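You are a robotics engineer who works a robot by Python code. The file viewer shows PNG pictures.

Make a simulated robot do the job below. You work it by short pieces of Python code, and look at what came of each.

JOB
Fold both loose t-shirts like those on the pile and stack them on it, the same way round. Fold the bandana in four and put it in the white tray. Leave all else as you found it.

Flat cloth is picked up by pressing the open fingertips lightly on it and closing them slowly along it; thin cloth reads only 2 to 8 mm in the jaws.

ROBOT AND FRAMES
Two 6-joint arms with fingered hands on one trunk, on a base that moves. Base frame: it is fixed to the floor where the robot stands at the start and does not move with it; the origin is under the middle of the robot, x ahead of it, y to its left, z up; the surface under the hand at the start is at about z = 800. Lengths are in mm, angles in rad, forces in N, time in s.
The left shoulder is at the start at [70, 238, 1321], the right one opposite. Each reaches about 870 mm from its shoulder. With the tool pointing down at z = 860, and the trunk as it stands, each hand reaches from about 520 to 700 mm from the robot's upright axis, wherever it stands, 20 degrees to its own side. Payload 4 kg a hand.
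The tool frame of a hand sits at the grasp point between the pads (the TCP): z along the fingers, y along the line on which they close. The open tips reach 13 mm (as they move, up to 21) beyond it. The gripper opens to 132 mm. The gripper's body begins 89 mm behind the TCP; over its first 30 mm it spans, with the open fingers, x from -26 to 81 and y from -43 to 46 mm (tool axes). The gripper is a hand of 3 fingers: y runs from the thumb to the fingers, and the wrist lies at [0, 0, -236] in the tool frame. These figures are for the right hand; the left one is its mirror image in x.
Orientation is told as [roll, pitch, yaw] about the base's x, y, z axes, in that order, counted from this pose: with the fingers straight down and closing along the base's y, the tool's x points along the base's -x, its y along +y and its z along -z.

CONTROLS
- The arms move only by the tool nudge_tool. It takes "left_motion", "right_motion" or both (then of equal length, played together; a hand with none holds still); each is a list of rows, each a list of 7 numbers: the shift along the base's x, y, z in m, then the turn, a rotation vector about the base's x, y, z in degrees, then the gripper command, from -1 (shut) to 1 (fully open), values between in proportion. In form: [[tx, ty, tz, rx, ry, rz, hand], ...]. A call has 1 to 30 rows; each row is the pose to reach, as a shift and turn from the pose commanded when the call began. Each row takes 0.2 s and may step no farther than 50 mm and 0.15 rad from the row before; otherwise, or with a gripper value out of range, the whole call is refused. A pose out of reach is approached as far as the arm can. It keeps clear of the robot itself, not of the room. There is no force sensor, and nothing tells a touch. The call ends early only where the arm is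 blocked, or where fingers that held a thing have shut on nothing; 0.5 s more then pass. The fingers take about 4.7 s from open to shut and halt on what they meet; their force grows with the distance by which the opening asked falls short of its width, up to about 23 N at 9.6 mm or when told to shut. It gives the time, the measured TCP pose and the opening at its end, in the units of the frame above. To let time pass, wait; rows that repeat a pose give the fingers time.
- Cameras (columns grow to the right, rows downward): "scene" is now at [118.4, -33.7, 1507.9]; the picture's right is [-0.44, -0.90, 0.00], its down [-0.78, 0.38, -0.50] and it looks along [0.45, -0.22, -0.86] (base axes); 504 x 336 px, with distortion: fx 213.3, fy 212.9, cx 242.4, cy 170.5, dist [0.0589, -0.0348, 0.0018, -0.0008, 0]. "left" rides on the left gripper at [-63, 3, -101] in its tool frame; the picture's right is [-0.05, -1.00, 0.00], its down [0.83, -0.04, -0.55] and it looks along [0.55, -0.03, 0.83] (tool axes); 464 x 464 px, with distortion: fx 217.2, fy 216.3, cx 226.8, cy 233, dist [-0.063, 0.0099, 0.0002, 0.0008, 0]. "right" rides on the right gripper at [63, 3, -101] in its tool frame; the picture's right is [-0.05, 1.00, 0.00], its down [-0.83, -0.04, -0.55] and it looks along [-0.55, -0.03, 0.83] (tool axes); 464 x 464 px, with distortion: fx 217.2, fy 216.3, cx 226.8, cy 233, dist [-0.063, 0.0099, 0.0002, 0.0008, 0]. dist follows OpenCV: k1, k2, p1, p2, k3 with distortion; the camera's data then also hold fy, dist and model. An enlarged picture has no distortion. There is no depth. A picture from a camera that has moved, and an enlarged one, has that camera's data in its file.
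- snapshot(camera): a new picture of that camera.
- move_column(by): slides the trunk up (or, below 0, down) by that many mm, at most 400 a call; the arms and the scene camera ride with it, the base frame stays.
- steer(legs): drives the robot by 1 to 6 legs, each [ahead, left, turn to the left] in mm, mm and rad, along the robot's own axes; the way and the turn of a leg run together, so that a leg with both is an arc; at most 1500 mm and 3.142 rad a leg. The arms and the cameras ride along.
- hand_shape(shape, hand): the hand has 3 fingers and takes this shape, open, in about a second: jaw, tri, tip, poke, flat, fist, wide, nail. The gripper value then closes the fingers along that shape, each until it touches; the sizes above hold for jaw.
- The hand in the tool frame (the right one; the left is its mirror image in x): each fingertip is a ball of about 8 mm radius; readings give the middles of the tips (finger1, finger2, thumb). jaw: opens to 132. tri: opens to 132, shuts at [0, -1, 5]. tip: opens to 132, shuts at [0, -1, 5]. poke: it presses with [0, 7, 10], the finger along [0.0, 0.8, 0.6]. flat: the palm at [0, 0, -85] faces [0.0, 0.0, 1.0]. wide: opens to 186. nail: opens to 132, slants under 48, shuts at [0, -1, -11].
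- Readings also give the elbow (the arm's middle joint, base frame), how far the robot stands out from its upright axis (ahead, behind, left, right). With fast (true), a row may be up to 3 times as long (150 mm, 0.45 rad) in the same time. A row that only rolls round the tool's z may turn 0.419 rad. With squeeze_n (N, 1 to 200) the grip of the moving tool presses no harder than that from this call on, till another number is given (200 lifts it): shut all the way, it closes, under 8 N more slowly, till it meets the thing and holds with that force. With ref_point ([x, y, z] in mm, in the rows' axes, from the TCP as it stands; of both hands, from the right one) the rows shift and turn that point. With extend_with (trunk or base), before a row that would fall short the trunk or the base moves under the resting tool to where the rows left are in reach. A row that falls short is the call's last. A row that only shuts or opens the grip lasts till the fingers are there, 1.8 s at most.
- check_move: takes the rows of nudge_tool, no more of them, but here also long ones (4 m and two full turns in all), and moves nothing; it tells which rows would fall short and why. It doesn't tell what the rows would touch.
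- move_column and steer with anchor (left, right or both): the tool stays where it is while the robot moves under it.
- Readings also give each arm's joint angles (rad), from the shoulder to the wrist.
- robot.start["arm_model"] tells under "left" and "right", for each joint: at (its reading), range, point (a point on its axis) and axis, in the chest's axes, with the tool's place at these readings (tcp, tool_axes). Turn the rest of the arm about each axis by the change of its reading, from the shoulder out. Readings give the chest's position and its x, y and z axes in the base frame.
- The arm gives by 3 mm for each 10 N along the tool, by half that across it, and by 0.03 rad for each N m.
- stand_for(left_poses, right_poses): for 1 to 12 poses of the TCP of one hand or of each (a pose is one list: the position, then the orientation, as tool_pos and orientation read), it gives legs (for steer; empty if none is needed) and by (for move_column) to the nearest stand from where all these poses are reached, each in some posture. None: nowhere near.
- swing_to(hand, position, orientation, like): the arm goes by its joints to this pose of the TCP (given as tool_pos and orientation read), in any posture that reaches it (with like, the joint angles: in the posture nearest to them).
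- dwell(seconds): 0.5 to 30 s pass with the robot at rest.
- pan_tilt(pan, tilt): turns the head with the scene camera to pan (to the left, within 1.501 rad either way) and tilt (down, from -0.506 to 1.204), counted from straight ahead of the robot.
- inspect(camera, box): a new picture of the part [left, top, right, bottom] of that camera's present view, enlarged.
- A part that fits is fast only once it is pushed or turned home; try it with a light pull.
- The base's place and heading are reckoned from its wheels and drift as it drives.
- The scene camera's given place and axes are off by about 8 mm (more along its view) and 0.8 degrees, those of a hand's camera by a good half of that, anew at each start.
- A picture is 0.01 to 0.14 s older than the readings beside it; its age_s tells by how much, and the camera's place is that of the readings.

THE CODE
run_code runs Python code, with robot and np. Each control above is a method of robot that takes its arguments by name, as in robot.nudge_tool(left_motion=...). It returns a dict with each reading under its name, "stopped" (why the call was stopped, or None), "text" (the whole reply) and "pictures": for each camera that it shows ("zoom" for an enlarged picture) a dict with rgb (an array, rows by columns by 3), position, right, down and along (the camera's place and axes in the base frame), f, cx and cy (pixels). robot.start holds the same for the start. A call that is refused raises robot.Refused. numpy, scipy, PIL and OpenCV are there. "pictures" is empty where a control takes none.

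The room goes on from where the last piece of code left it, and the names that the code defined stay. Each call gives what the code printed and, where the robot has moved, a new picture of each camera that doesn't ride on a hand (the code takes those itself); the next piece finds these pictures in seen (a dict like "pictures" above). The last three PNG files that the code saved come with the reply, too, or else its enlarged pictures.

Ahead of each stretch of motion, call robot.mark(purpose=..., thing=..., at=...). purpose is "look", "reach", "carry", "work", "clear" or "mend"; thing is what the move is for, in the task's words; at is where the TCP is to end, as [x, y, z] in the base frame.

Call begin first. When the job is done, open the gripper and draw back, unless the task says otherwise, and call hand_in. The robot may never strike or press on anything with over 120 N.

Request:
begin()

```text
The code runs in /workdir/runs/start0.
clock: 0.0
left_tool_pos: [544.1, 236.6, 911.1]
left_orientation: [0.0, 0.002, 0.002]
left_finger_gap: 131.8
left_shape: jaw
left_fingertips: [[-12.1, 73.8, 5.5], [11.9, 73.3, 5.4], [0.2, -75.0, 4.0]]
left_joint angles: [0.468, 0.0, 0.0, 1.518, 0.002, -1.986, 1.573]
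left_elbow: [241.1, 238.0, 1049.0]
right_tool_pos: [412.8, -495.2, 1032.2]
right_orientation: [0.0, 0.002, 0.0]
right_finger_gap: 131.8
right_shape: jaw
right_fingertips: [[12.5, 73.8, 5.1], [-12.1, 73.7, 4.9], [-0.1, -75.5, 4.9]]
right_joint angles: [-0.012, 1.391, 0.0, 1.855, 1.395, -1.609, -1.29]
right_elbow: [99.0, -553.0, 1264.0]
trunk travel left (down, up): [-767.0, 173.0]
robot x, y, heading: [1.4, 5.5, 0.002]
stands out: [630.0, 240.0, 320.0, 620.0]
chest position: [3.0, -1.5, 1321.0]
chest axes: [[1.0, 0.0, -0.0023], [0.0, 1.0, 0.0011], [0.0023, -0.0011, 1.0]]
head pan, tilt: [-0.459, 1.042]
at 0 s; pictures: scene
```

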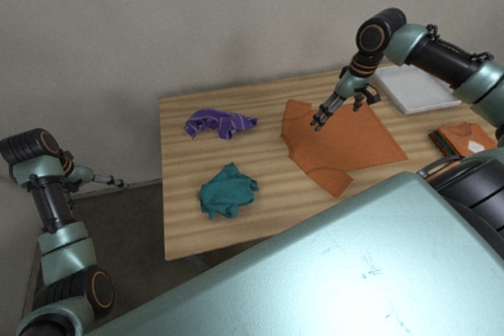

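```python
import json
print({k:(v if k not in('pictures',) else None) for k,v in robot.start.items() if k!='text'})
p=robot.start['pictures']['scene']
print({k:v for k,v in p.items() if k!='rgb'})
from PIL import Image
r=robot.snapshot(camera='scene')
Image.fromarray(r['pictures']['scene']['rgb']).resize((1512,1008),Image.LANCZOS).save('a.png')
r=robot.inspect(camera='scene',box=[370,50,504,190])
z=r['pictures']['zoom'];print({k:v for k,v in z.items() if k!='rgb'}, z['rgb'].shape)
Image.fromarray(z['rgb']).save('b.png')
r=robot.inspect(camera='scene',box=[160,90,290,230])
z=r['pictures']['zoom']
Image.fromarray(z['rgb']).save('c.png')
```

```text
{'stopped': None, 'clock': 0.0, 'left_tool_pos': [544.1, 236.6, 911.1], 'left_orientation': [0.0, 0.002, 0.002], 'left_finger_gap': 131.8, 'left_shape': 'jaw', 'left_fingertips': [[-12.1, 73.8, 5.5], [11.9, 73.3, 5.4], [0.2, -75.0, 4.0]], 'left_joint angles': [0.468, 0.0, 0.0, 1.518, 0.002, -1.986, 1.573], 'left_elbow': [241.1, 238.0, 1049.0], 'right_tool_pos': [412.8, -495.2, 1032.2], 'right_orientation': [0.0, 0.002, 0.0], 'right_finger_gap': 131.8, 'right_shape': 'jaw', 'right_fingertips': [[12.5, 73.8, 5.1], [-12.1, 73.7, 4.9], [-0.1, -75.5, 4.9]], 'right_joint angles': [-0.012, 1.391, 0.0, 1.855, 1.395, -1.609, -1.29], 'right_elbow': [99.0, -553.0, 1264.0], 'trunk travel left (down, up)': [-767.0, 173.0], 'robot x, y, heading': [1.4, 5.5, 0.002], 'stands out': [630.0, 240.0, 320.0, 620.0], 'chest position': [3.0, -1.5, 1321.0], 'chest axes': [[1.0, 0.0, -0.0023], [0.0, 1.0, 0.0011], [0.0023, -0.0011, 1.0]], 'head pan, tilt': [-0.459, 1.042], 'pictures': None, 'arm_model': {'left': {'at': [0.4674, 0.0007, 0.0, 1.51913, 0.00227, -1.98566, 1.57324], 'range': [[-1.15192, 2.96706], [-0.40143, 2.56563], [0.0, 0.0], [0.03491, 2.51327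], [-2.86234, 2.86234], [-2.00713, 2.00713], [-3.00197, 3.00197]], 'point': [[67.0, 169.3, 0.4], [67.0, 239.1, 0.3], [110.5, 239.1, -85.4], [238.7, 239.1, -272.0], [343.1, 239.1, -258.3], [539.2, 239.2, -171.3], [539.3, 239.1, -226.3]], 'axis': [[0.0, -1.0, 0.0011], [0.8917, 0.0005, 0.4526], [0.0, 0.0, 0.0], [0.0003, -1.0, 0.0004], [-0.9139, -0.0005, -0.4059], [-0.0006, -1.0, 0.0026], [-0.0032, 0.0026, 1.0]], 'slides': [False, False, False, False, False, False, False], 'tcp': [539.9, 238.6, -407.6], 'tool_axes': [[-1.0, -0.0018, -0.0032], [-0.0018, 1.0, -0.0026], [0.0032, -0.0026, -1.0]]}, 'right': {'at': [-0.01309, 1.3912, 0.0, 1.85598, 1.39452, -1.60867, -1.2905], 'range': [[-1.15192, 2.96706], [-0.40143, 2.56563], [0.0, 0.0], [0.03491, 2.51327], [-2.86234, 2.86234], [-2.00713, 2.00713], [-3.00197, 3.00197]], 'point': [[66.9, -166.4, 0.8], [66.9, -236.2, 0.9], [66.8, -330.8, -16.2], [96.3, -551.6, -56.4], [201.5, -551.9, -57.5], [407.5, -492.5, -49.0], [407.6, -492.6, -104.0]], 'axis': [[0.0, -1.0, 0.0011], [-0.9999, 0.0, 0.0107], [0.0, 0.0, 0.0], [0.0105, -0.1775, 0.9841], [0.9601, 0.2769, 0.0397], [0.2771, -0.9609, 0.002], [0.0023, -0.0014, -1.0]], 'slides': [False, False, False, False, False, False, False], 'tcp': [408.0, -492.9, -285.4], 'tool_axes': [[-1.0, -0.0004, -0.0023], [-0.0004, 1.0, -0.0014], [0.0023, -0.0014, -1.0]]}}}
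{'position': array([ 118.4,  -33.7, 1507.9]), 'right': array([-0.4425, -0.8968,  0.    ]), 'down': array([-0.7752,  0.3825, -0.5028]), 'along': array([ 0.4509, -0.2225, -0.8644]), 'f': 213.3, 'cx': 242.4, 'cy': 170.5, 'fy': 212.9, 'dist': array([ 0.0589, -0.0348,  0.0018, -0.0008,  0.    ]), 'model': 'radial', 'age_s': 0.05}
{'position': array([ 118.4,  -33.7, 1507.9]), 'right': array([-0.4425, -0.8968,  0.    ]), 'down': array([-0.7752,  0.3825, -0.5028]), 'along': array([ 0.4509, -0.2225, -0.8644]), 'f': 495.6, 'cx': -163.4, 'cy': 287.3, 'age_s': 0.05} (332, 504, 3)
at 0 s; pictures: a.png, b.png, c.png
```

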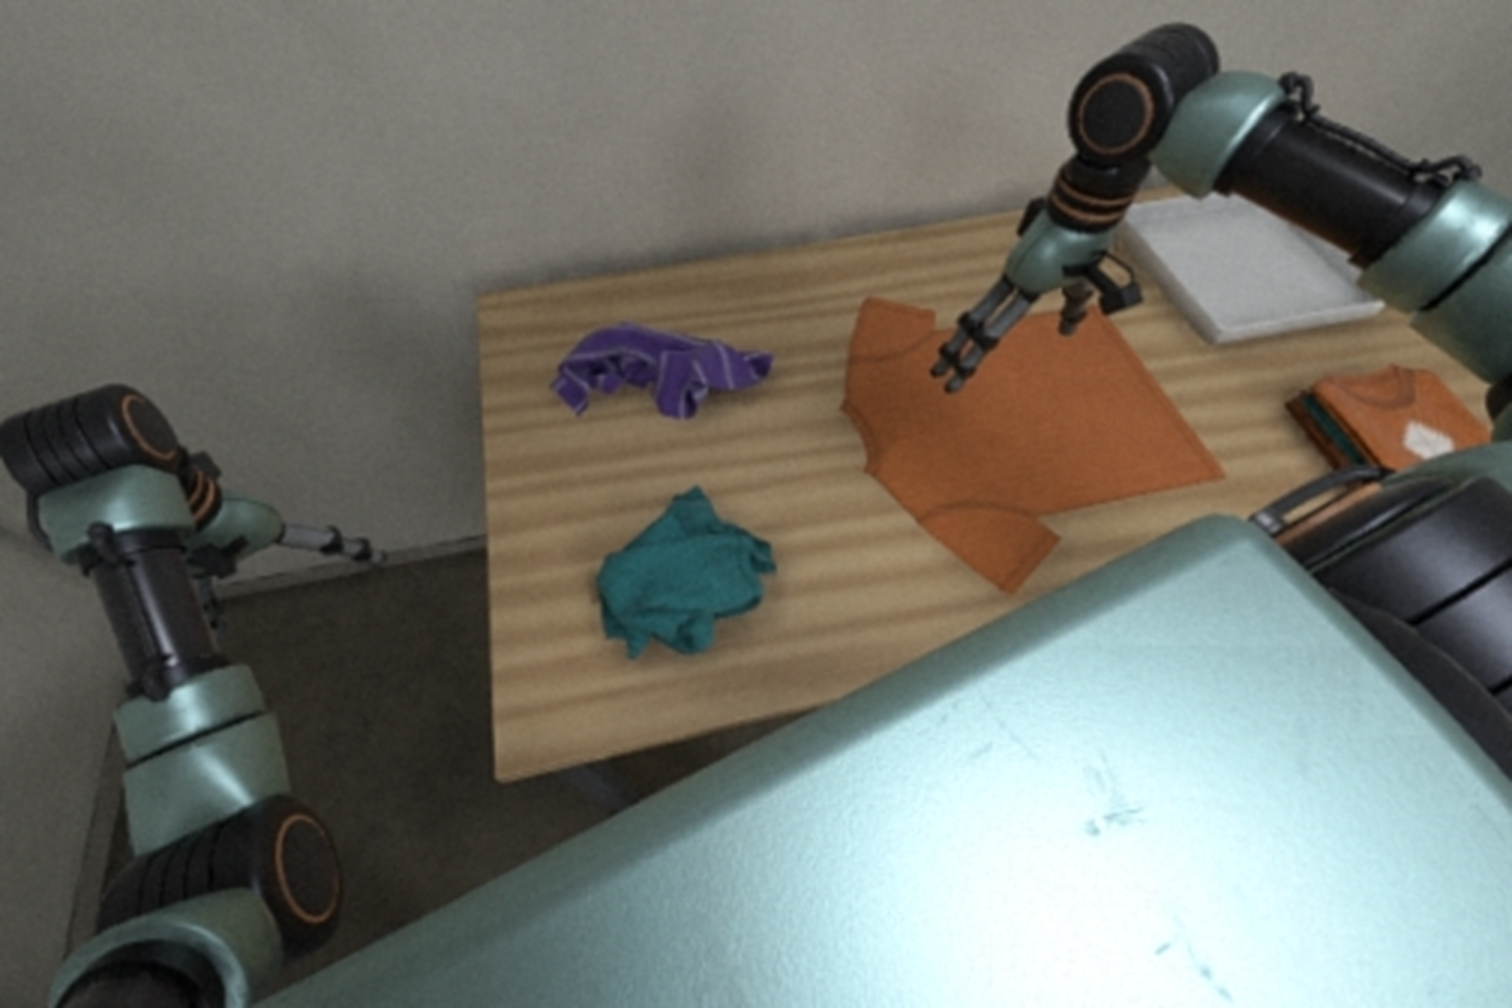

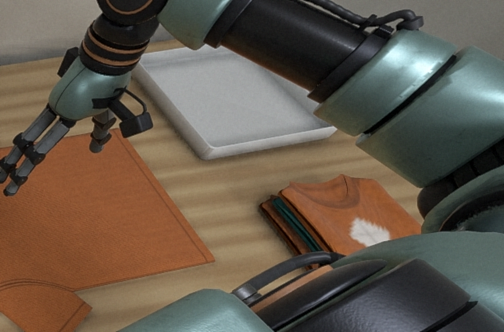

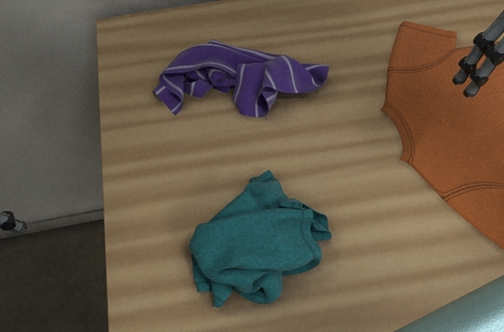

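```python
import cv2, time
from PIL import Image, ImageDraw
from scipy.spatial.transform import Rotation as Rot
ZT=800.
def proj(p,P):
    P=np.asarray(P,float); d=P-np.asarray(p['position'])
    x=d@np.asarray(p['right']); y=d@np.asarray(p['down']); z=d@np.asarray(p['along'])
    zz=np.where(z>1,z,np.nan)
    x=x/zz;y=y/zz
    if p.get('dist') is not None:
        k1,k2,p1,p2,k3=p['dist']; r2=x*x+y*y
        r2=np.where(r2<2.6,r2,np.nan)
        k=1+k1*r2+k2*r2*r2+k3*r2**3
        x,y=x*k+2*p1*x*y+p2*(r2+2*x*x), y*k+p1*(r2+2*y*y)+2*p2*x*y
    return np.stack([p['f']*x+p['cx'],p.get('fy',p['f'])*y+p['cy']],-1)
def ray(p,u,v):
    if p.get('dist') is not None:
        K=np.array([[p['f'],0,p['cx']],[0,p.get('fy',p['f']),p['cy']],[0,0,1.]])
        x,y=cv2.undistortPointsIter(np.array([[[u,v]]],float),K,np.array(p['dist'],float),None,None,(3,100,1e-9))[0,0]
    else:
        x=(u-p['cx'])/p['f'];y=(v-p['cy'])/p.get('fy',p['f'])
    d=x*np.asarray(p['right'])+y*np.asarray(p['down'])+np.asarray(p['along'])
    return d/np.linalg.norm(d)
def onz(p,u,v,z=None):
    z=ZT if z is None else z
    d=ray(p,u,v);o=np.asarray(p['position']);return o+d*(z-o[2])/d[2]
def tri(obs):
    A=np.zeros((3,3));b=np.zeros(3)
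    for p,u,v in obs:
        d=ray(p,u,v);M=np.eye(3)-np.outer(d,d);A+=M;b+=M@np.asarray(p['position'])
    X=np.linalg.solve(A,b)
    return X,[np.linalg.norm(proj(p,X)-[u,v]) for p,u,v in obs]
def ortho_raw(p,x0,x1,y0,y1,s=1.,z=None):
    z=ZT if z is None else z
    xs=x1-np.arange(int((x1-x0)*s))/s; ys=y1-np.arange(int((y1-y0)*s))/s
    X,Y=np.meshgrid(xs,ys,indexing='ij')
    uv=proj(p,np.stack([X,Y,np.full_like(X,z)],-1)).astype(np.float32)
    uv=np.nan_to_num(uv,nan=-10)
    im=cv2.remap(p['rgb'],uv[...,0],uv[...,1],cv2.INTER_CUBIC)
    h,w=p['rgb'].shape[:2]
    m=(uv[...,0]>=1)&(uv[...,0]<w-2)&(uv[...,1]>=1)&(uv[...,1]<h-2)
    return im,m
def grid(im,x0,x1,y0,y1,s,step=50):
    I=Image.fromarray(im).convert('RGBA');O=Image.new('RGBA',I.size,(0,0,0,0));D=ImageDraw.Draw(O)
    for x in range(int(np.ceil(x0/step)*step),int(x1)+1,step):
        r=(x1-x)*s;D.line([(0,r),(I.size[0],r)],fill=(255,255,255,110 if x%100==0 else 45));D.text((2,r-11),str(x),fill=(255,255,0,255))
    for y in range(int(np.ceil(y0/step)*step),int(y1)+1,step):
        c=(y1-y)*s;D.line([(c,0),(c,I.size[1])],fill=(255,255,255,110 if y%100==0 else 45));D.text((c+2,2),str(y),fill=(0,255,255,255))
    return Image.alpha_composite(I,O).convert('RGB')
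def ortho(ps,x0,x1,y0,y1,s=1.,z=None,name=None,step=50,gain=1.0):
    if isinstance(ps,dict): ps=[ps]
    out=None
    for p in ps:
        im,m=ortho_raw(p,x0,x1,y0,y1,s,z)
        if out is None: out=np.zeros_like(im)
        out[m]=im[m]
    if gain!=1: out=np.clip(out*gain,0,255).astype(np.uint8)
    I=grid(out,x0,x1,y0,y1,s,step) if step else Image.fromarray(out)
    if name:I.save(name)
    return I
def snap(c): return robot.snapshot(camera=c)['pictures'][c]
def zoom(c,box): return robot.inspect(camera=c,box=[int(round(b)) for b in box])['pictures']['zoom']
def save(p,name,k=2):
    I=Image.fromarray(p['rgb']);I.resize((int(I.size[0]*k),int(I.size[1]*k)),Image.LANCZOS).save(name)
S0=snap('scene');L0=snap('left');R0=snap('right')
ortho(S0,0,1200,-1300,500,0.8,name='a.png',step=100)
save(L0,'b.png');save(R0,'c.png')
print({k:v for k,v in R0.items() if k!='rgb'})
```

```text
{'position': array([ 350.6, -492.3, 1132.6]), 'right': array([ 5.160e-02,  9.987e-01, -2.000e-04]), 'down': array([ 0.8314, -0.0428,  0.5539]), 'along': array([ 0.5532, -0.0287, -0.8325]), 'f': 217.2, 'cx': 226.8, 'cy': 233.0, 'fy': 216.3, 'dist': array([-0.063 ,  0.0099,  0.0002,  0.0008,  0.    ]), 'model': 'radial', 'age_s': 0.053}
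at 0 s; pictures: a.png, b.png, c.png
```

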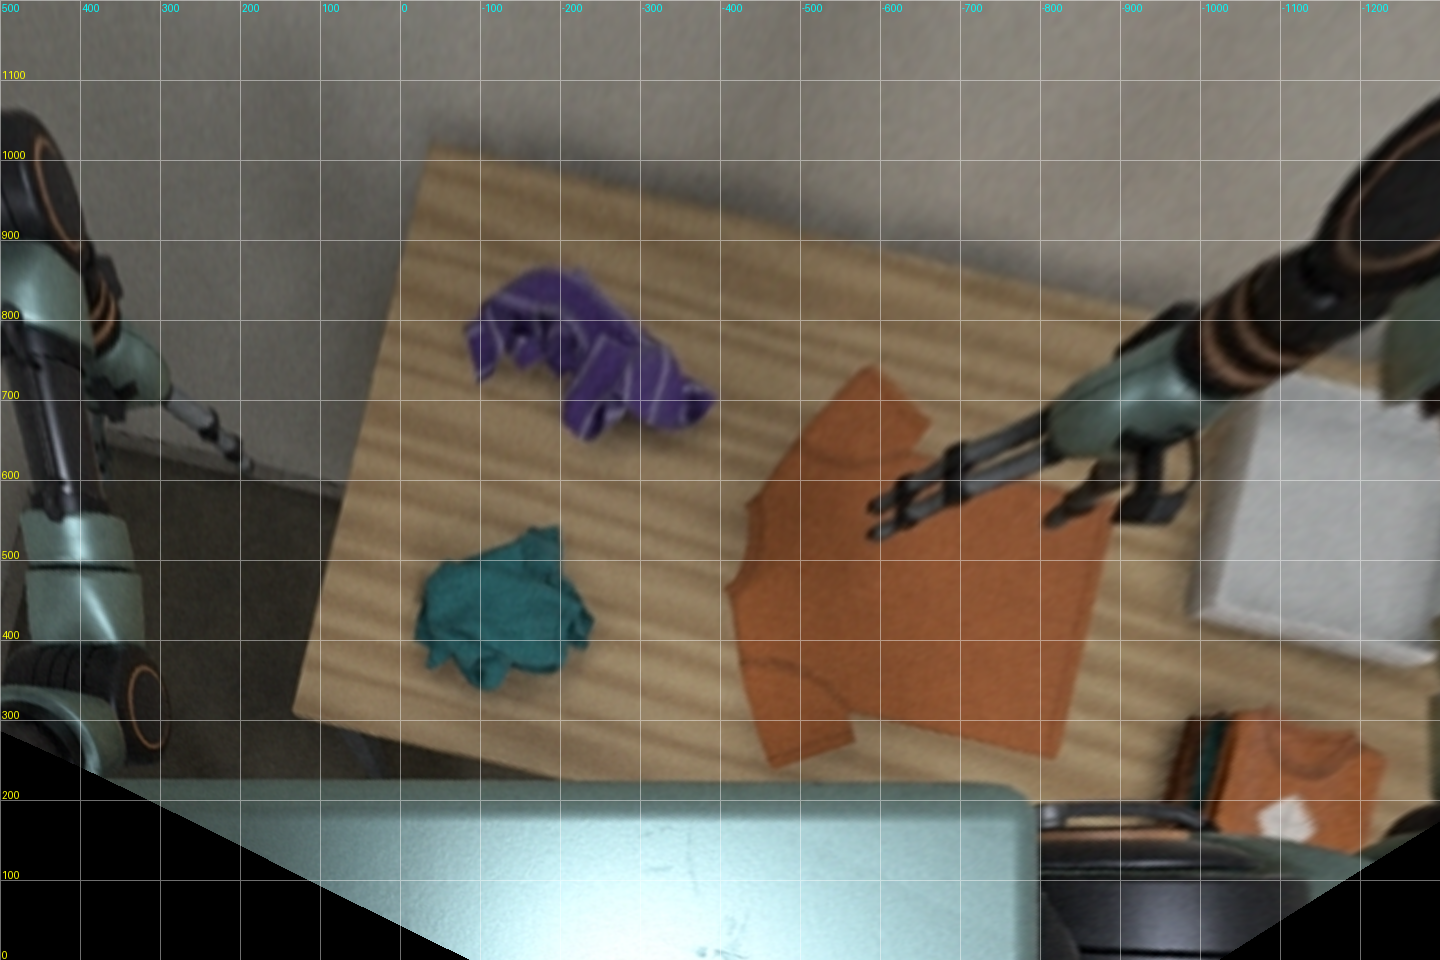

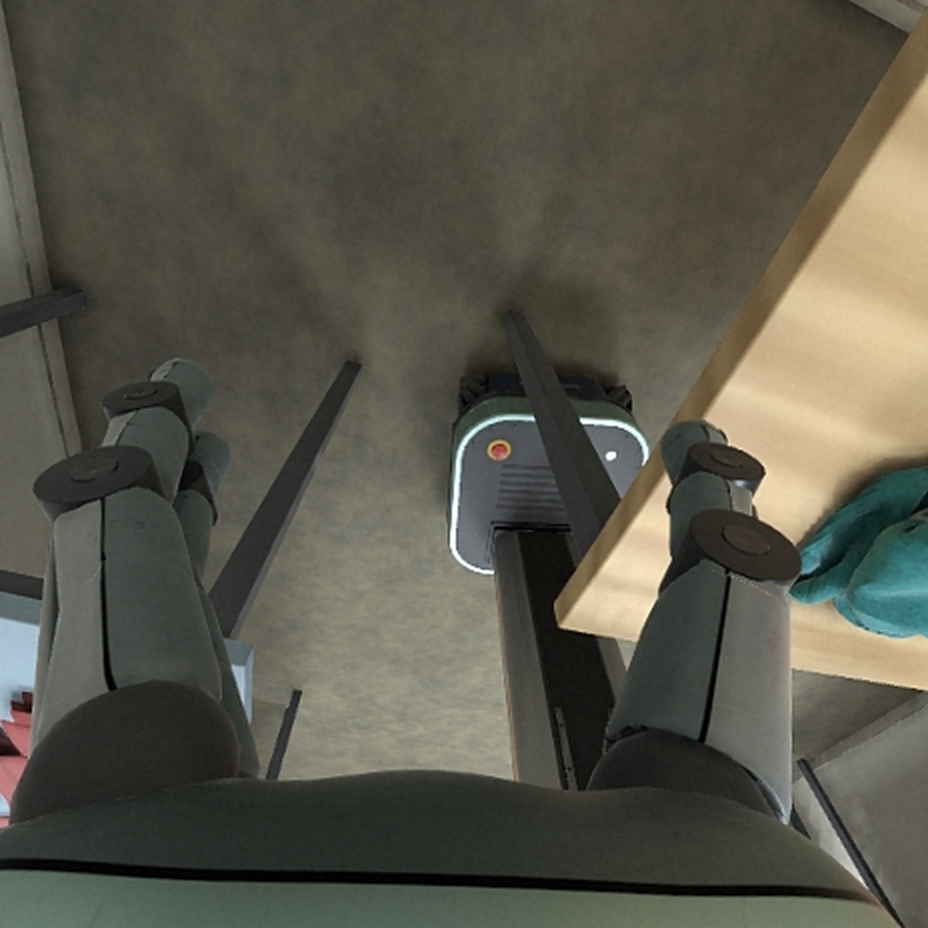

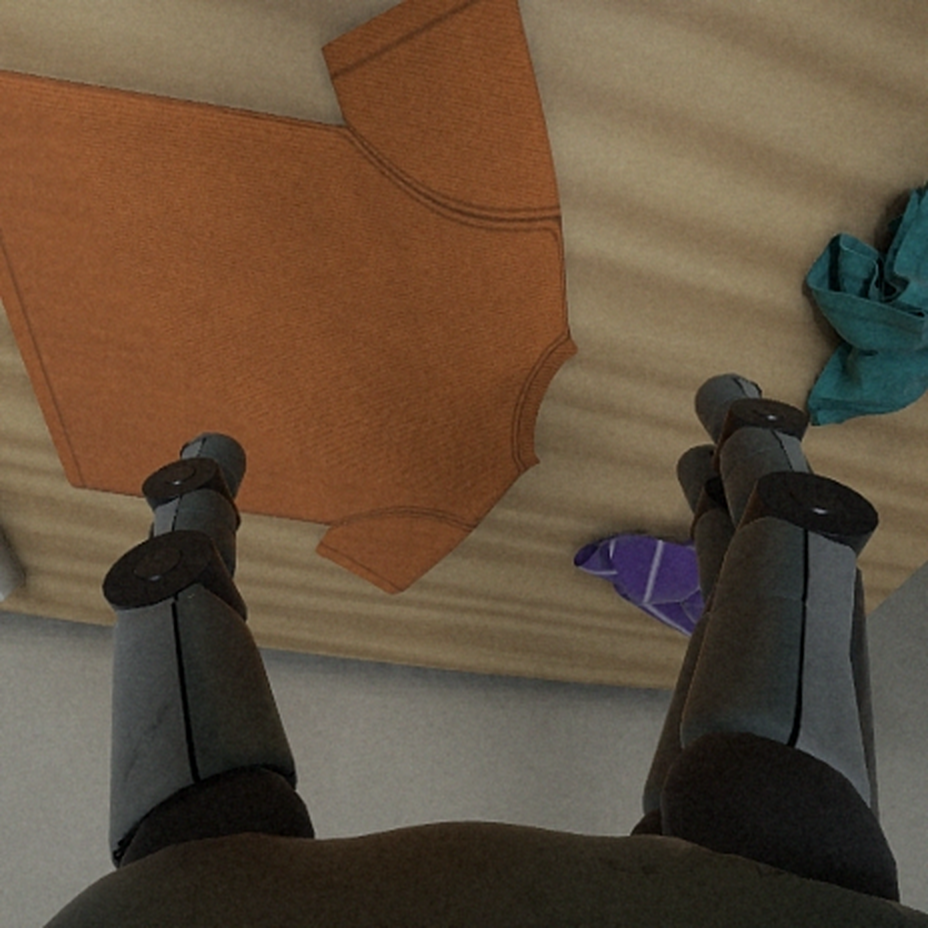

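```python
robot.mark(purpose='look',thing='pile of folded t-shirts and white tray',at=[412.8,-495.2,1032.2])
r=robot.pan_tilt(pan=-1.2,tilt=0.8)
S1=r['pictures']['scene']
save(S1,'a.png',3)
print(r['text'])
```

```text
Traceback (most recent call last):
  File "code3", line 4, in <module>
    S1=r['pictures']['scene']
       ~~~~~~~~~~~~~^^^^^^^^^
KeyError: 'scene'
at 1 s; pictures: scene
```

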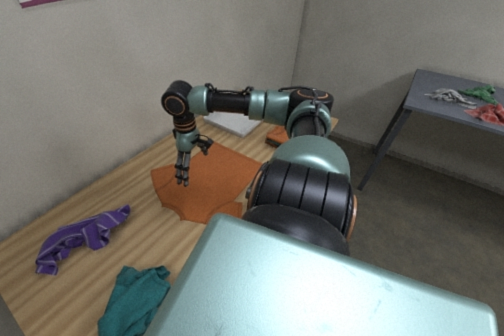

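```python
print(r['text'])
S1=snap('scene')
# kinematic model
AM=robot.start['arm_model']
def fk(side,q):
    m=AM[side];T=np.eye(4)
    frames=[]
    for i in range(7):
        a=np.array(m['axis'][i]);pt=np.array(m['point'][i])
        frames.append(T[:3,:3]@pt+T[:3,3])
        if np.linalg.norm(a)<.5: continue
        R=Rot.from_rotvec(a/np.linalg.norm(a)*(q[i]-m['at'][i])).as_matrix()
        Ti=np.eye(4);Ti[:3,:3]=R;Ti[:3,3]=pt-R@pt
        T=T@Ti
    return T[:3,:3]@np.array(m['tcp'])+T[:3,3], T[:3,:3]@np.array(m['tool_axes']).T, frames
R_DOWN=np.diag([-1.,1,-1])
def ori2R(o): return Rot.from_euler('xyz',o).as_matrix()@R_DOWN
def R2ori(R): return Rot.from_matrix(R@R_DOWN.T).as_euler('xyz')
print(fk('left',robot.start['left_joint angles'])[:2])
for s in ('left','right'):
    q=[0]*7
    p,R,fr=fk(s,q);print(s,p,R.round(2),np.round(fr))
# zooms for triangulation
za=zoom('scene',[140,130,260,230]);save(za,'a.png',2)
print({k:v for k,v in za.items() if k!='rgb'})
ortho(R0,150,900,-950,-150,1.2,name='b.png')
ortho(S0,150,900,-950,-150,1.2,name='c.png')
```

```text
clock: 1.5
left_tool_pos: [544.2, 236.1, 911.3]
left_orientation: [0.0, 0.002, 0.002]
left_finger_gap: 131.8
left_shape: jaw
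left_fingertips: [[-12.1, 73.8, 5.5], [11.9, 73.3, 5.4], [0.2, -75.0, 4.0]]
left_joint angles: [0.469, -0.002, 0.0, 1.518, 0.0, -1.986, 1.573]
left_elbow: [242.0, 237.0, 1049.0]
right_tool_pos: [412.5, -495.2, 1032.3]
right_orientation: [0.002, 0.004, 0.0]
right_finger_gap: 131.8
right_shape: jaw
right_fingertips: [[12.5, 73.8, 5.1], [-12.1, 73.7, 4.9], [-0.1, -75.5, 4.9]]
right_joint angles: [-0.012, 1.391, 0.0, 1.855, 1.396, -1.609, -1.292]
right_elbow: [99.0, -553.0, 1264.0]
trunk travel left (down, up): [-767.0, 173.0]
robot x, y, heading: [1.4, 5.5, 0.002]
stands out: [630.0, 240.0, 320.0, 620.0]
chest position: [3.0, -1.5, 1321.0]
chest axes: [[1.0, 0.0, -0.0023], [0.0, 1.0, 0.0011], [0.0023, -0.0011, 1.0]]
head pan, tilt: [-1.203, 0.799]
(array([ 539.91107355,  238.25399863, -407.65630514]), array([[-1.00000311, -0.00135385,  0.00232964],
       [-0.00135247,  0.99999966, -0.00297781],
       [-0.0023303 , -0.0029752 , -1.00000135]]))
left [  68.79238203  238.2602151  -872.02697934] [[-0.  1.  0.]
 [ 1.  0. -0.]
 [-0.  0. -1.]] [[  67.  169.    0.]
 [  67.  239.    0.]
 [  67.  239.  -96.]
 [  98.  239. -320.]
 [  68.  239. -421.]
 [  68.  238. -636.]
 [  68.  238. -691.]]
right [  69.03520307 -237.18108189 -871.4398706 ] [[ 0.  1.  0.]
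 [ 1. -0. -0.]
 [-0.  0. -1.]] [[  67. -166.    1.]
 [  67. -236.    1.]
 [  67. -236.  -95.]
 [  98. -236. -320.]
 [  68. -237. -420.]
 [  69. -237. -635.]
 [  69. -237. -690.]]
{'position': array([  85.3,  -83.8, 1527.5]), 'right': array([-0.9327, -0.3607,  0.0017]), 'down': array([-0.2601,  0.6692, -0.6961]), 'along': array([ 0.2499, -0.6497, -0.7179]), 'f': 709.2, 'cx': 390.6, 'cy': 134.7, 'age_s': 0.036}
at 1 s; pictures: a.png, b.png, c.png
```

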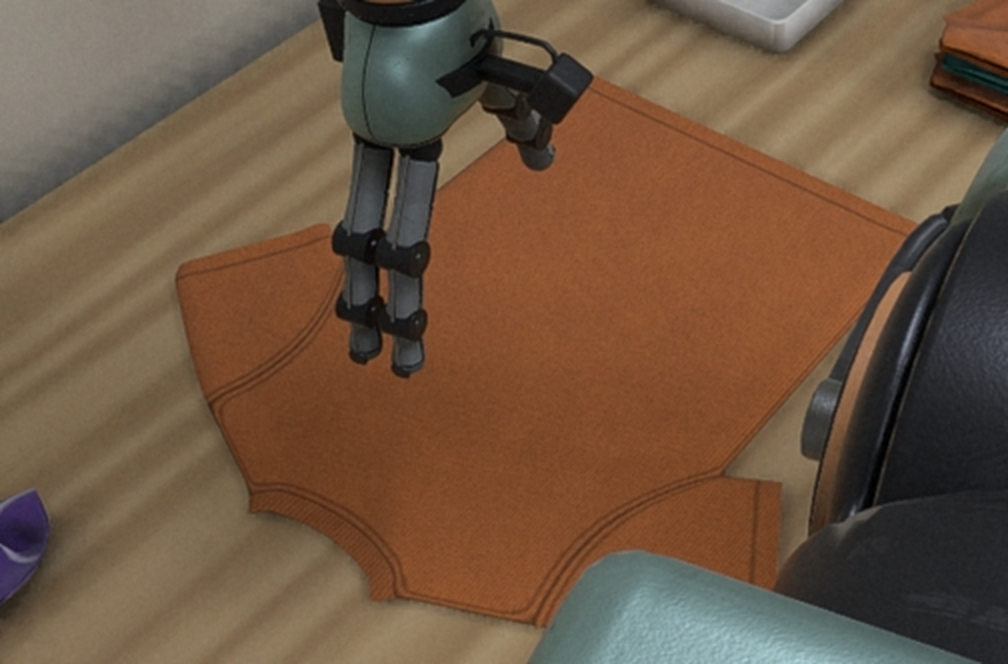

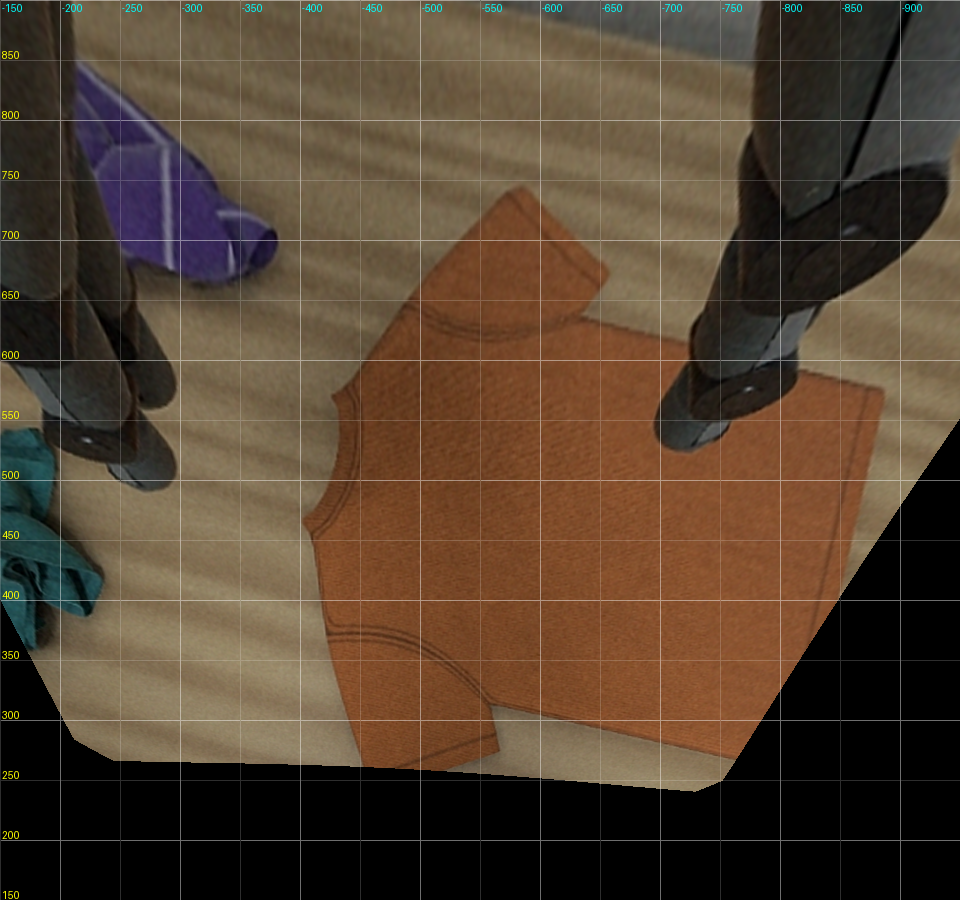

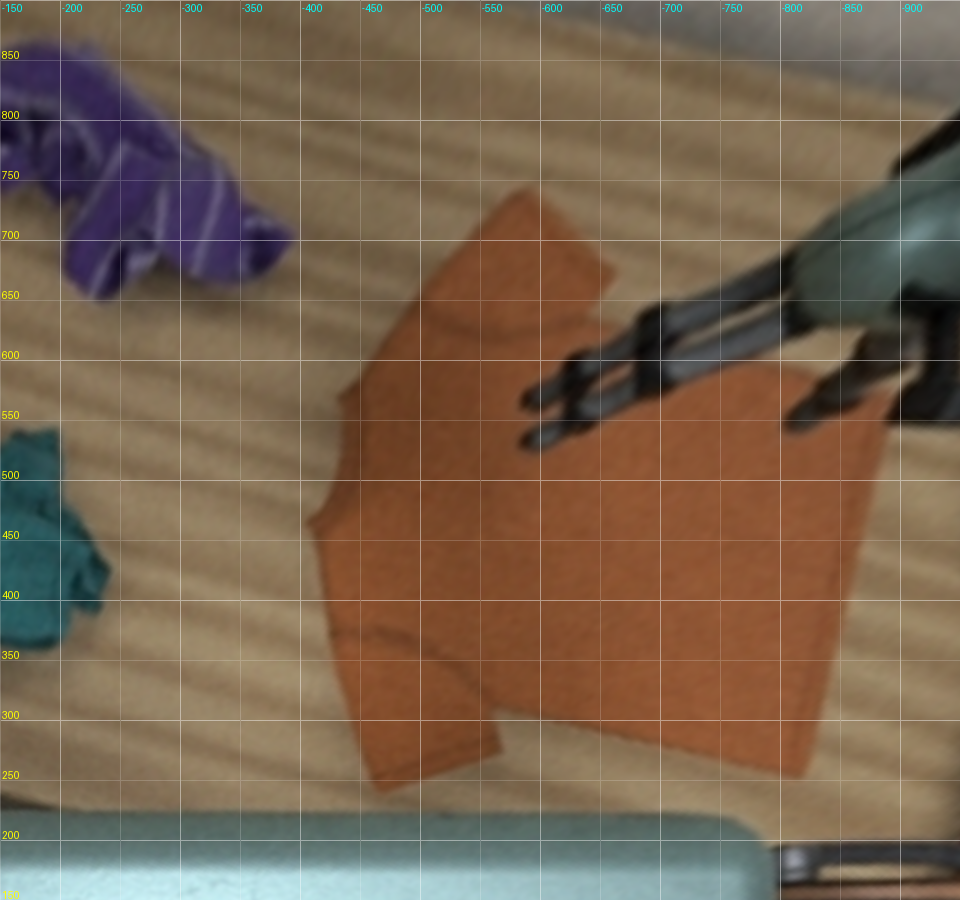

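```python
RNG={s:np.array(AM[s]['range']) for s in AM}
def Rx(a):c,s=np.cos(a),np.sin(a);return np.array([[1,0,0],[0,c,-s],[0,s,c]])
def Ry(a):c,s=np.cos(a),np.sin(a);return np.array([[c,0,s],[0,1,0],[-s,0,c]])
def Rz(a):c,s=np.cos(a),np.sin(a);return np.array([[c,-s,0],[s,c,0],[0,0,1]])
# zero-config axes
for s in ('left','right'):
    m=AM[s];T=np.eye(3);ax=[]
    for i in range(7):
        a=np.array(m['axis'][i]);ax.append(T@a)
        if np.linalg.norm(a)>.5:T=T@Rot.from_rotvec(a/np.linalg.norm(a)*(0-m['at'][i])).as_matrix()
    print(s,np.round(ax,2).tolist())
R0T=np.array([[0,1,0],[1,0,0],[0,0,-1.]])
def ik_all(side,p,R,margin=0.0):
    # p,R in chest frame; analytic
    sg=1 if side=='left' else -1
    sh=np.array([67.,238.*sg,0]);w=p-236*R[:,2]-sh
    e=np.array([30.5,0,-320.]);f=np.array([-29.5,0,-315.5])
    D=np.linalg.norm(w);le,lf=np.linalg.norm(e),np.linalg.norm(f)
    c=(D*D-le*le-lf*lf)/(2*le*lf)
    if abs(c)>1:return []
    a0=np.arctan2(e[0],-e[2])-np.arctan2(f[0],-f[2])
    q4=np.arccos(c)+a0
    v=e+Ry(-q4)@f
    s2=sg*w[1]/(-v[2])
    if abs(s2)>1:return []
    out=[]
    for q2 in (np.arcsin(s2),np.pi-np.arcsin(s2)):
        u=Rx(sg*q2)@v
        q1=np.arctan2(w[0],-w[2])-np.arctan2(u[0],-u[2]);q1=(q1+np.pi)%(2*np.pi)-np.pi
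        Rf=Ry(-q1)@Rx(sg*q2)@Ry(-q4)
        M=Rf.T@R@R0T.T
        a,b,c_=Rot.from_matrix(M).as_euler('ZYZ')
        for (A,B,C) in ((a,b,c_),(a+np.pi,-b,c_+np.pi)):
            wr=lambda x:(x+np.pi)%(2*np.pi)-np.pi
            q=np.array([q1,q2,0,q4,wr(sg*A),-B,wr(sg*C)])
            idx=[0,1,3,4,5,6]
            if np.all(q[idx]>=RNG[side][idx,0]+margin) and np.all(q[idx]<=RNG[side][idx,1]-margin): out.append(q)
    return out
for s in ('left','right'):
    print(ik_all(s,np.array(AM[s]['tcp']),np.array(AM[s]['tool_axes']).T),AM[s]['at'])
```

```text
left [[0.0, -1.0, 0.0], [1.0, 0.0, 0.0], [0.0, 0.0, 0.0], [-0.0, -1.0, 0.0], [-0.0, 0.0, 1.0], [0.0, -1.0, 0.0], [-0.0, 0.0, 1.0]]
right [[0.0, -1.0, 0.0], [-1.0, -0.0, -0.0], [0.0, 0.0, 0.0], [-0.0, -1.0, 0.0], [0.0, -0.0, -1.0], [0.0, -1.0, 0.0], [0.0, -0.0, -1.0]]
[array([ 0.46789675,  0.00331494,  0.        ,  1.51802578,  0.0060681 ,
       -1.98271951,  1.57354439])] [0.4674, 0.0007, 0.0, 1.51913, 0.00227, -1.98566, 1.57324]
[array([-0.01807473,  1.40255216,  0.        ,  1.86026457,  1.40234265,
       -1.599456  , -1.28585344]), array([-0.01807473,  1.40255216,  0.        ,  1.86026457, -1.73925001,
        1.599456  ,  1.85573922]), array([-0.27011204,  1.7390405 ,  0.        ,  1.86026457,  1.65111157,
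       -1.26242956, -1.27091599]), array([-0.27011204,  1.7390405 ,  0.        ,  1.86026457, -1.49048109,
        1.26242956,  1.87067666])] [-0.01309, 1.3912, 0.0, 1.85598, 1.39452, -1.60867, -1.2905]
at 1 s; pictures: none, as the robot has not moved
```

```python
def reachmap(side,cz,z,yaw=0,pitch=0,roll=0):
    R=ori2R([roll,pitch,yaw])
    rows=[]
    for x in range(800,249,-50):
        line=''
        for y in range(700,-351,-50):
            sols=ik_all(side,np.array([x,y,z-cz]),R,0.03)
            sols=[q for q in sols if q[1]<np.pi/2 and q[5]<0]
            line+=' #' if sols else ' .'
        rows.append(f'{x:4d}'+line)
    return rows
for cz in (1250,1321,1400,1490):
    a=[reachmap('left',cz,z) for z in (808,900,1050)]
    print('chest',cz,' y from 700 to -350; z=808,900,1050')
    for l in zip(*a):print('  '.join(l))
```

```text
chest 1250  y from 700 to -350; z=808,900,1050
 800 . . . . . . . . . . . . . . . . . . . . . .   800 . . . . . . . . . . . . . . . . . . . . . .   800 . . . . . . . . . . . . . . . . . . . . . .
 750 . . . . . . . . . . . . . . . . . . . . . .   750 . . . . . . . . . . . . . . . . . . . . . .   750 . . . . . . . . . . . . . . . . . . . . . .
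 700 . . . . . . . . . . . . . . . . . . . . . .   700 . . . . . . . . . . . . . . . . . . . . . .   700 . . . . . . . . # # # . . . . . . . . . . .
 650 . . . . . . . # # # # # # . . . . . . . . .   650 . . . . . # # # # # # # # # . . . . . . . .   650 . . . . . # . . . . . . . . . . . . . . . .
 600 . . . . # # # # # # # # # # . . . . . . . .   600 . . . # # # # # . . . . # . . . . . . . . .   600 . . . # . . . . . . . . . . . . . . . . . .
 550 . . # # # # # # # # # # # . . . . . . . . .   550 . . # # # # . . . . . . . . . . . . . . . .   550 . # . . . . . . . . . . . . . . . . . . . .
 500 . # # # # # # # # # # # . . . . . . . . . .   500 . # # # # . . . . . . . . . . . . . . . . .   500 # . . . . . . . . . . . . . . . . . . . . .
 450 # # # # # # # # # . . # . . . . . . . . . .   450 # # # # # # . . . . . . . . . . . . . . . .   450 . . . . . . . . . . . . . . . . . . . . . .
 400 # # # # # # # # . . . . . . . . . . . . . .   400 # # # # # # # . . . . . . . . . . . . . . .   400 # # . . . # . . . . . . . . . . . . . . . .
 350 # # # # # # # # # . . . . . . . . . . . . .   350 . . . . . . . # . . . . . . . . . . . . . .   350 . . . . . . . . . . . . . . . . . . . . . .
 300 . . . . . . # # # . # . . . . . . . . . . .   300 . . . . . . . . . . . . . . . . . . . . . .   300 . . . . . . . . . . . . . . . . . . . . . .
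 250 . . . . . . . # # # . . . . . . . . . . . .   250 . . . . . . . . . . . . . . . . . . . . . .   250 . . . . . . . . . . . . . . . . . . . . . .
chest 1321  y from 700 to -350; z=808,900,1050
 800 . . . . . . . . . . . . . . . . . . . . . .   800 . . . . . . . . . . . . . . . . . . . . . .   800 . . . . . . . . . . . . . . . . . . . . . .
 750 . . . . . . . . . . . . . . . . . . . . . .   750 . . . . . . . . . . . . . . . . . . . . . .   750 . . . . . . . . . . . . . . . . . . . . . .
 700 . . . . . . . . . . . . . . . . . . . . . .   700 . . . . . . . . . . . . . . . . . . . . . .   700 . . . . . . . . # # # . . . . . . . . . . .
 650 . . . . . . . . . . . . . . . . . . . . . .   650 . . . . . . # # # # # # # . . . . . . . . .   650 . . . . . # # # . . . . # # . . . . . . . .
 600 . . . . . # # # # # # # # # . . . . . . . .   600 . . . . # # # # # # # # # # . . . . . . . .   600 . . . # # . . . . . . . . . . . . . . . . .
 550 . . . # # # # # # # # # # . . . . . . . . .   550 . . # # # # # # # # # # # . . . . . . . . .   550 . # # . . . . . . . . . . . . . . . . . . .
 500 . . # # # # # # # # # # # . . . . . . . . .   500 . # # # # # # # . . . # . . . . . . . . . .   500 # # # . . . . . . . . . . . . . . . . . . .
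 450 . # # # # # # # # # # # . . . . . . . . . .   450 # # # # # # # # . . . . . . . . . . . . . .   450 # # # # . . . . . . . . . . . . . . . . . .
 400 # # # # # # # # # # # # . . . . . . . . . .   400 # # # # # # # # . . . . . . . . . . . . . .   400 # # . . . # . . . . . . . . . . . . . . . .
 350 # # # # # # # # # # # . . . . . . . . . . .   350 # # . . . # # # . . . . . . . . . . . . . .   350 . . . . . . . # . . . . . . . . . . . . . .
 300 # # # # # # # # # # # . . . . . . . . . . .   300 . . . . . . . # # . . . . . . . . . . . . .   300 . . . . . . . . . . . . . . . . . . . . . .
 250 # . . . . # # # # # # . . . . . . . . . . .   250 . . . . . . . . # . . . . . . . . . . . . .   250 . . . . . . . . . . . . . . . . . . . . . .
chest 1400  y from 700 to -350; z=808,900,1050
 800 . . . . . . . . . . . . . . . . . . . . . .   800 . . . . . . . . . . . . . . . . . . . . . .   800 . . . . . . . . . . . . . . . . . . . . . .
 750 . . . . . . . . . . . . . . . . . . . . . .   750 . . . . . . . . . . . . . . . . . . . . . .   750 . . . . . . . . . . . . . . . . . . . . . .
 700 . . . . . . . . . . . . . . . . . . . . . .   700 . . . . . . . . . . . . . . . . . . . . . .   700 . . . . . . . . . . . . . . . . . . . . . .
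 650 . . . . . . . . . . . . . . . . . . . . . .   650 . . . . . . . . . . . . . . . . . . . . . .   650 . . . . . # # # # # # # # # . . . . . . . .
 600 . . . . . . . . . . . . . . . . . . . . . .   600 . . . . . # # # # # # # # # . . . . . . . .   600 . . . # # # # # . . . . # . . . . . . . . .
 550 . . . . . # # # # # # # # # . . . . . . . .   550 . . . # # # # # # # # # # . . . . . . . . .   550 . . # # # # . . . . . . . . . . . . . . . .
 500 . . . . # # # # # # # # # # . . . . . . . .   500 . . # # # # # # # # # # # . . . . . . . . .   500 . # # # # . . . . . . . . . . . . . . . . .
 450 . . # # # # # # # # # # # . . . . . . . . .   450 . # # # # # # # # # # # . . . . . . . . . .   450 # # # # # # . . . . . . . . . . . . . . . .
 400 . # # # # # # # # # # # . . . . . . . . . .   400 # # # # # # # # # # # # . . . . . . . . . .   400 # # # # # # # . . . . . . . . . . . . . . .
 350 . # # # # # # # # # # # . . . . . . . . . .   350 # # # # # # # # # # # . . . . . . . . . . .   350 . . . . . . . # . . . . . . . . . . . . . .
 300 # # # # # # # # # # # # . . . . . . . . . .   300 # # # # # # # # # # # . . . . . . . . . . .   300 . . . . . . . . . . . . . . . . . . . . . .
 250 # # # # # # # # # # # . . . . . . . . . . .   250 # . . . . . # # # # # . . . . . . . . . . .   250 . . . . . . . . . . . . . . . . . . . . . .
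chest 1490  y from 700 to -350; z=808,900,1050
 800 . . . . . . . . . . . . . . . . . . . . . .   800 . . . . . . . . . . . . . . . . . . . . . .   800 . . . . . . . . . . . . . . . . . . . . . .
 750 . . . . . . . . . . . . . . . . . . . . . .   750 . . . . . . . . . . . . . . . . . . . . . .   750 . . . . . . . . . . . . . . . . . . . . . .
 700 . . . . . . . . . . . . . . . . . . . . . .   700 . . . . . . . . . . . . . . . . . . . . . .   700 . . . . . . . . . . . . . . . . . . . . . .
 650 . . . . . . . . . . . . . . . . . . . . . .   650 . . . . . . . . . . . . . . . . . . . . . .   650 . . . . . . . # # # # # # . . . . . . . . .
 600 . . . . . . . . . . . . . . . . . . . . . .   600 . . . . . . . . . . . . . . . . . . . . . .   600 . . . . # # # # # # # # # # . . . . . . . .
 550 . . . . . . . . . . . . . . . . . . . . . .   550 . . . . . # # # # # # # # # . . . . . . . .   550 . . # # # # # # # # # # # . . . . . . . . .
 500 . . . . . . . # # # # # # . . . . . . . . .   500 . . . . # # # # # # # # # # . . . . . . . .   500 . # # # # # # # # # # # . . . . . . . . . .
 450 . . . . . # # # # # # # # # . . . . . . . .   450 . . # # # # # # # # # # # . . . . . . . . .   450 # # # # # # # # # . . # . . . . . . . . . .
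 400 . . . # # # # # # # # # # . . . . . . . . .   400 . # # # # # # # # # # # . . . . . . . . . .   400 # # # # # # # # . . . . . . . . . . . . . .
 350 . . . # # # # # # # # # # . . . . . . . . .   350 . # # # # # # # # # # # . . . . . . . . . .   350 # # # # # # # # # . . . . . . . . . . . . .
 300 . . # # # # # # # # # # # . . . . . . . . .   300 # # # # # # # # # # # # . . . . . . . . . .   300 . . . . . . # # # . # . . . . . . . . . . .
 250 . # # # # # # # # # # # . . . . . . . . . .   250 # # # # # # # # # # # . . . . . . . . . . .   250 . . . . . . . # # # . . . . . . . . . . . .
at 1 s; pictures: none, as the robot has not moved
```

```python
print({k:v for k,v in L0.items() if k!='rgb'})
for n,(u,v),z in [('leg foot',(510,312),0),('base front l',(462,378),30),('base front r',(628,388),30),('top front',(550,418),300),('top left',(455,480),300),('top back',(475,572),300),('col l',(495,530),300),('corner',(555,603),800),('other leg',(355,363),0)]:
    print(n,onz(L0,u/2,v/2,z).round())
for uv in [(498,780),(478,295),(830,705),(1020,212)]:
    print(onz(S0,uv[0]/3-.33,uv[1]/3-.33).round())
zl=zoom('left',[200,150,380,420]);save(zl,'a.png',2)
```

```text
{'position': array([ 606.1,  240.6, 1011.5]), 'right': array([ 0.0537, -0.9986,  0.0012]), 'down': array([-0.8302, -0.0439,  0.5557]), 'along': array([-0.5549, -0.0309, -0.8313]), 'f': 217.2, 'cx': 226.8, 'cy': 233.0, 'fy': 216.3, 'dist': array([-0.063 ,  0.0099,  0.0002,  0.0008,  0.    ]), 'model': 'radial', 'age_s': 0.03}
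leg foot [361.  97.   0.]
base front l [207. 198.  30.]
base front r [ 204. -210.   30.]
top front [247.  43. 300.]
top left [ 97. 210. 300.]
top back [-169.  147.  300.]
col l [-33. 115. 300.]
corner [345. 150. 800.]
other leg [220. 459.   0.]
[309. 133. 800.]
[1017.  -39.  800.]
[ 222. -208.  800.]
[ 804. -934.  800.]
at 1 s; pictures: a.png
```

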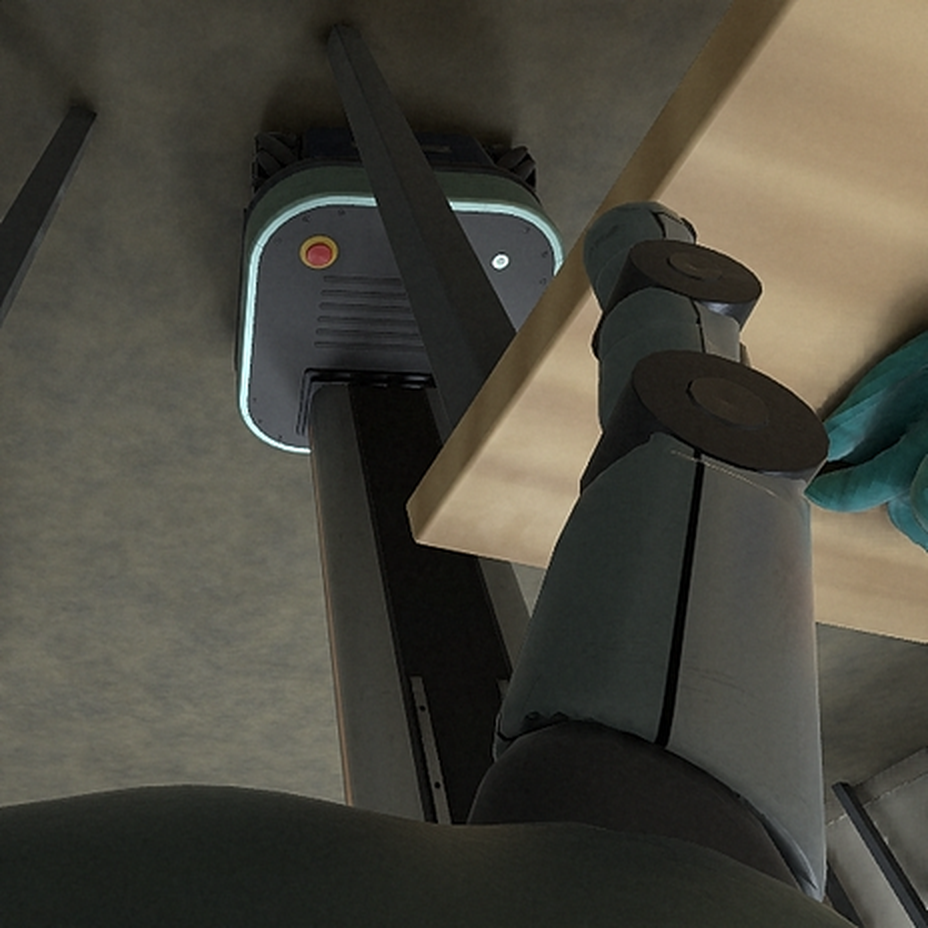

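```python
TH=-0.2356
C0=np.array([309.,133.,0]);RT=Rz(TH)
def T2B(P): return np.asarray(P,float)@RT.T+C0
def B2T(P): return (np.asarray(P,float)-C0)@RT
def camT(p):
    q=dict(p);q['position']=B2T(p['position'])
    for k in('right','down','along'):q[k]=np.asarray(p[k])@RT
    return q
def snapT(c): return camT(snap(c))
def zoomT(c,box): return camT(zoom(c,box))
ST={}
def upd(r):
    for k,v in r.items():
        if k not in('pictures',):ST[k]=v
    return r
upd(r)
def baseT():
    x,y,h=ST['robot x, y, heading'];return np.r_[B2T([x,y,0])[:2],h-TH]
def leg_to(a,b,h=0.):
    a0,b0,h0=baseT();d=Rz(-h0)[:2,:2]@np.array([a-a0,b-b0]);w=h-h0
    if abs(w)>1e-4:
        V=np.array([[np.sin(w)/w,-(1-np.cos(w))/w],[(1-np.cos(w))/w,np.sin(w)/w]]);d=np.linalg.solve(V,d)
    return [float(d[0]),float(d[1]),float(w)]
def tcpT(s): return B2T(ST[s+'_tool_pos'])
def rotT(s): return RT.T@ori2R(ST[s+'_orientation'])
def status():
    print('t',ST['clock'],'stopped',ST['stopped'],'base',baseT().round(3),'chest z',ST['chest position'][2])
    for s in('left','right'):print(' ',s,tcpT(s).round(1),np.degrees(R2ori(rotT(s))).round(1),'gap',ST[s+'_finger_gap'],'q',np.round(ST[s+'_joint angles'],2).tolist())
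status()
lg=leg_to(-185,-715);print(lg)
robot.mark(purpose='reach',thing='orange t-shirt',at=T2B([230,-1200,1032]).tolist())
r=upd(robot.steer(legs=[lg]));status()
r=upd(robot.pan_tilt(pan=-0.25,tilt=1.15))
S2=snapT('scene');R2=snapT('right');L2=snapT('left')
save(R2,'a.png');ortho(S2,-50,800,-1700,50,0.85,name='b.png',step=100)
```

```text
t 1.5 stopped None base [-2.69341e+02 -1.95780e+02  2.38000e-01] chest z 1321.0
  left [204.6 155.2 911.3] [ 0.   0.1 13.6] gap 131.8 q [0.47, -0.0, 0.0, 1.52, 0.0, -1.99, 1.57]
  right [ 247.3 -586.7 1032.3] [ 0.1  0.2 13.5] gap 131.8 q [-0.01, 1.39, 0.0, 1.86, 1.4, -1.61, -1.29]
[22.259990102190134, -526.7949695480518, -0.2376]
t 4.7 stopped None base [-1.85619e+02 -7.34314e+02 -2.00000e-03] chest z 1321.1
  left [ 359.2 -493.5  910.7] [-0.1  0.1 -0. ] gap 131.8 q [0.47, 0.0, 0.0, 1.52, 0.0, -1.99, 1.57]
  right [  225.7 -1225.1  1033.8] [ 0.   0.2 -0.1] gap 131.8 q [-0.01, 1.39, 0.0, 1.86, 1.4, -1.61, -1.29]
at 6 s; pictures: scene, a.png, b.png
```

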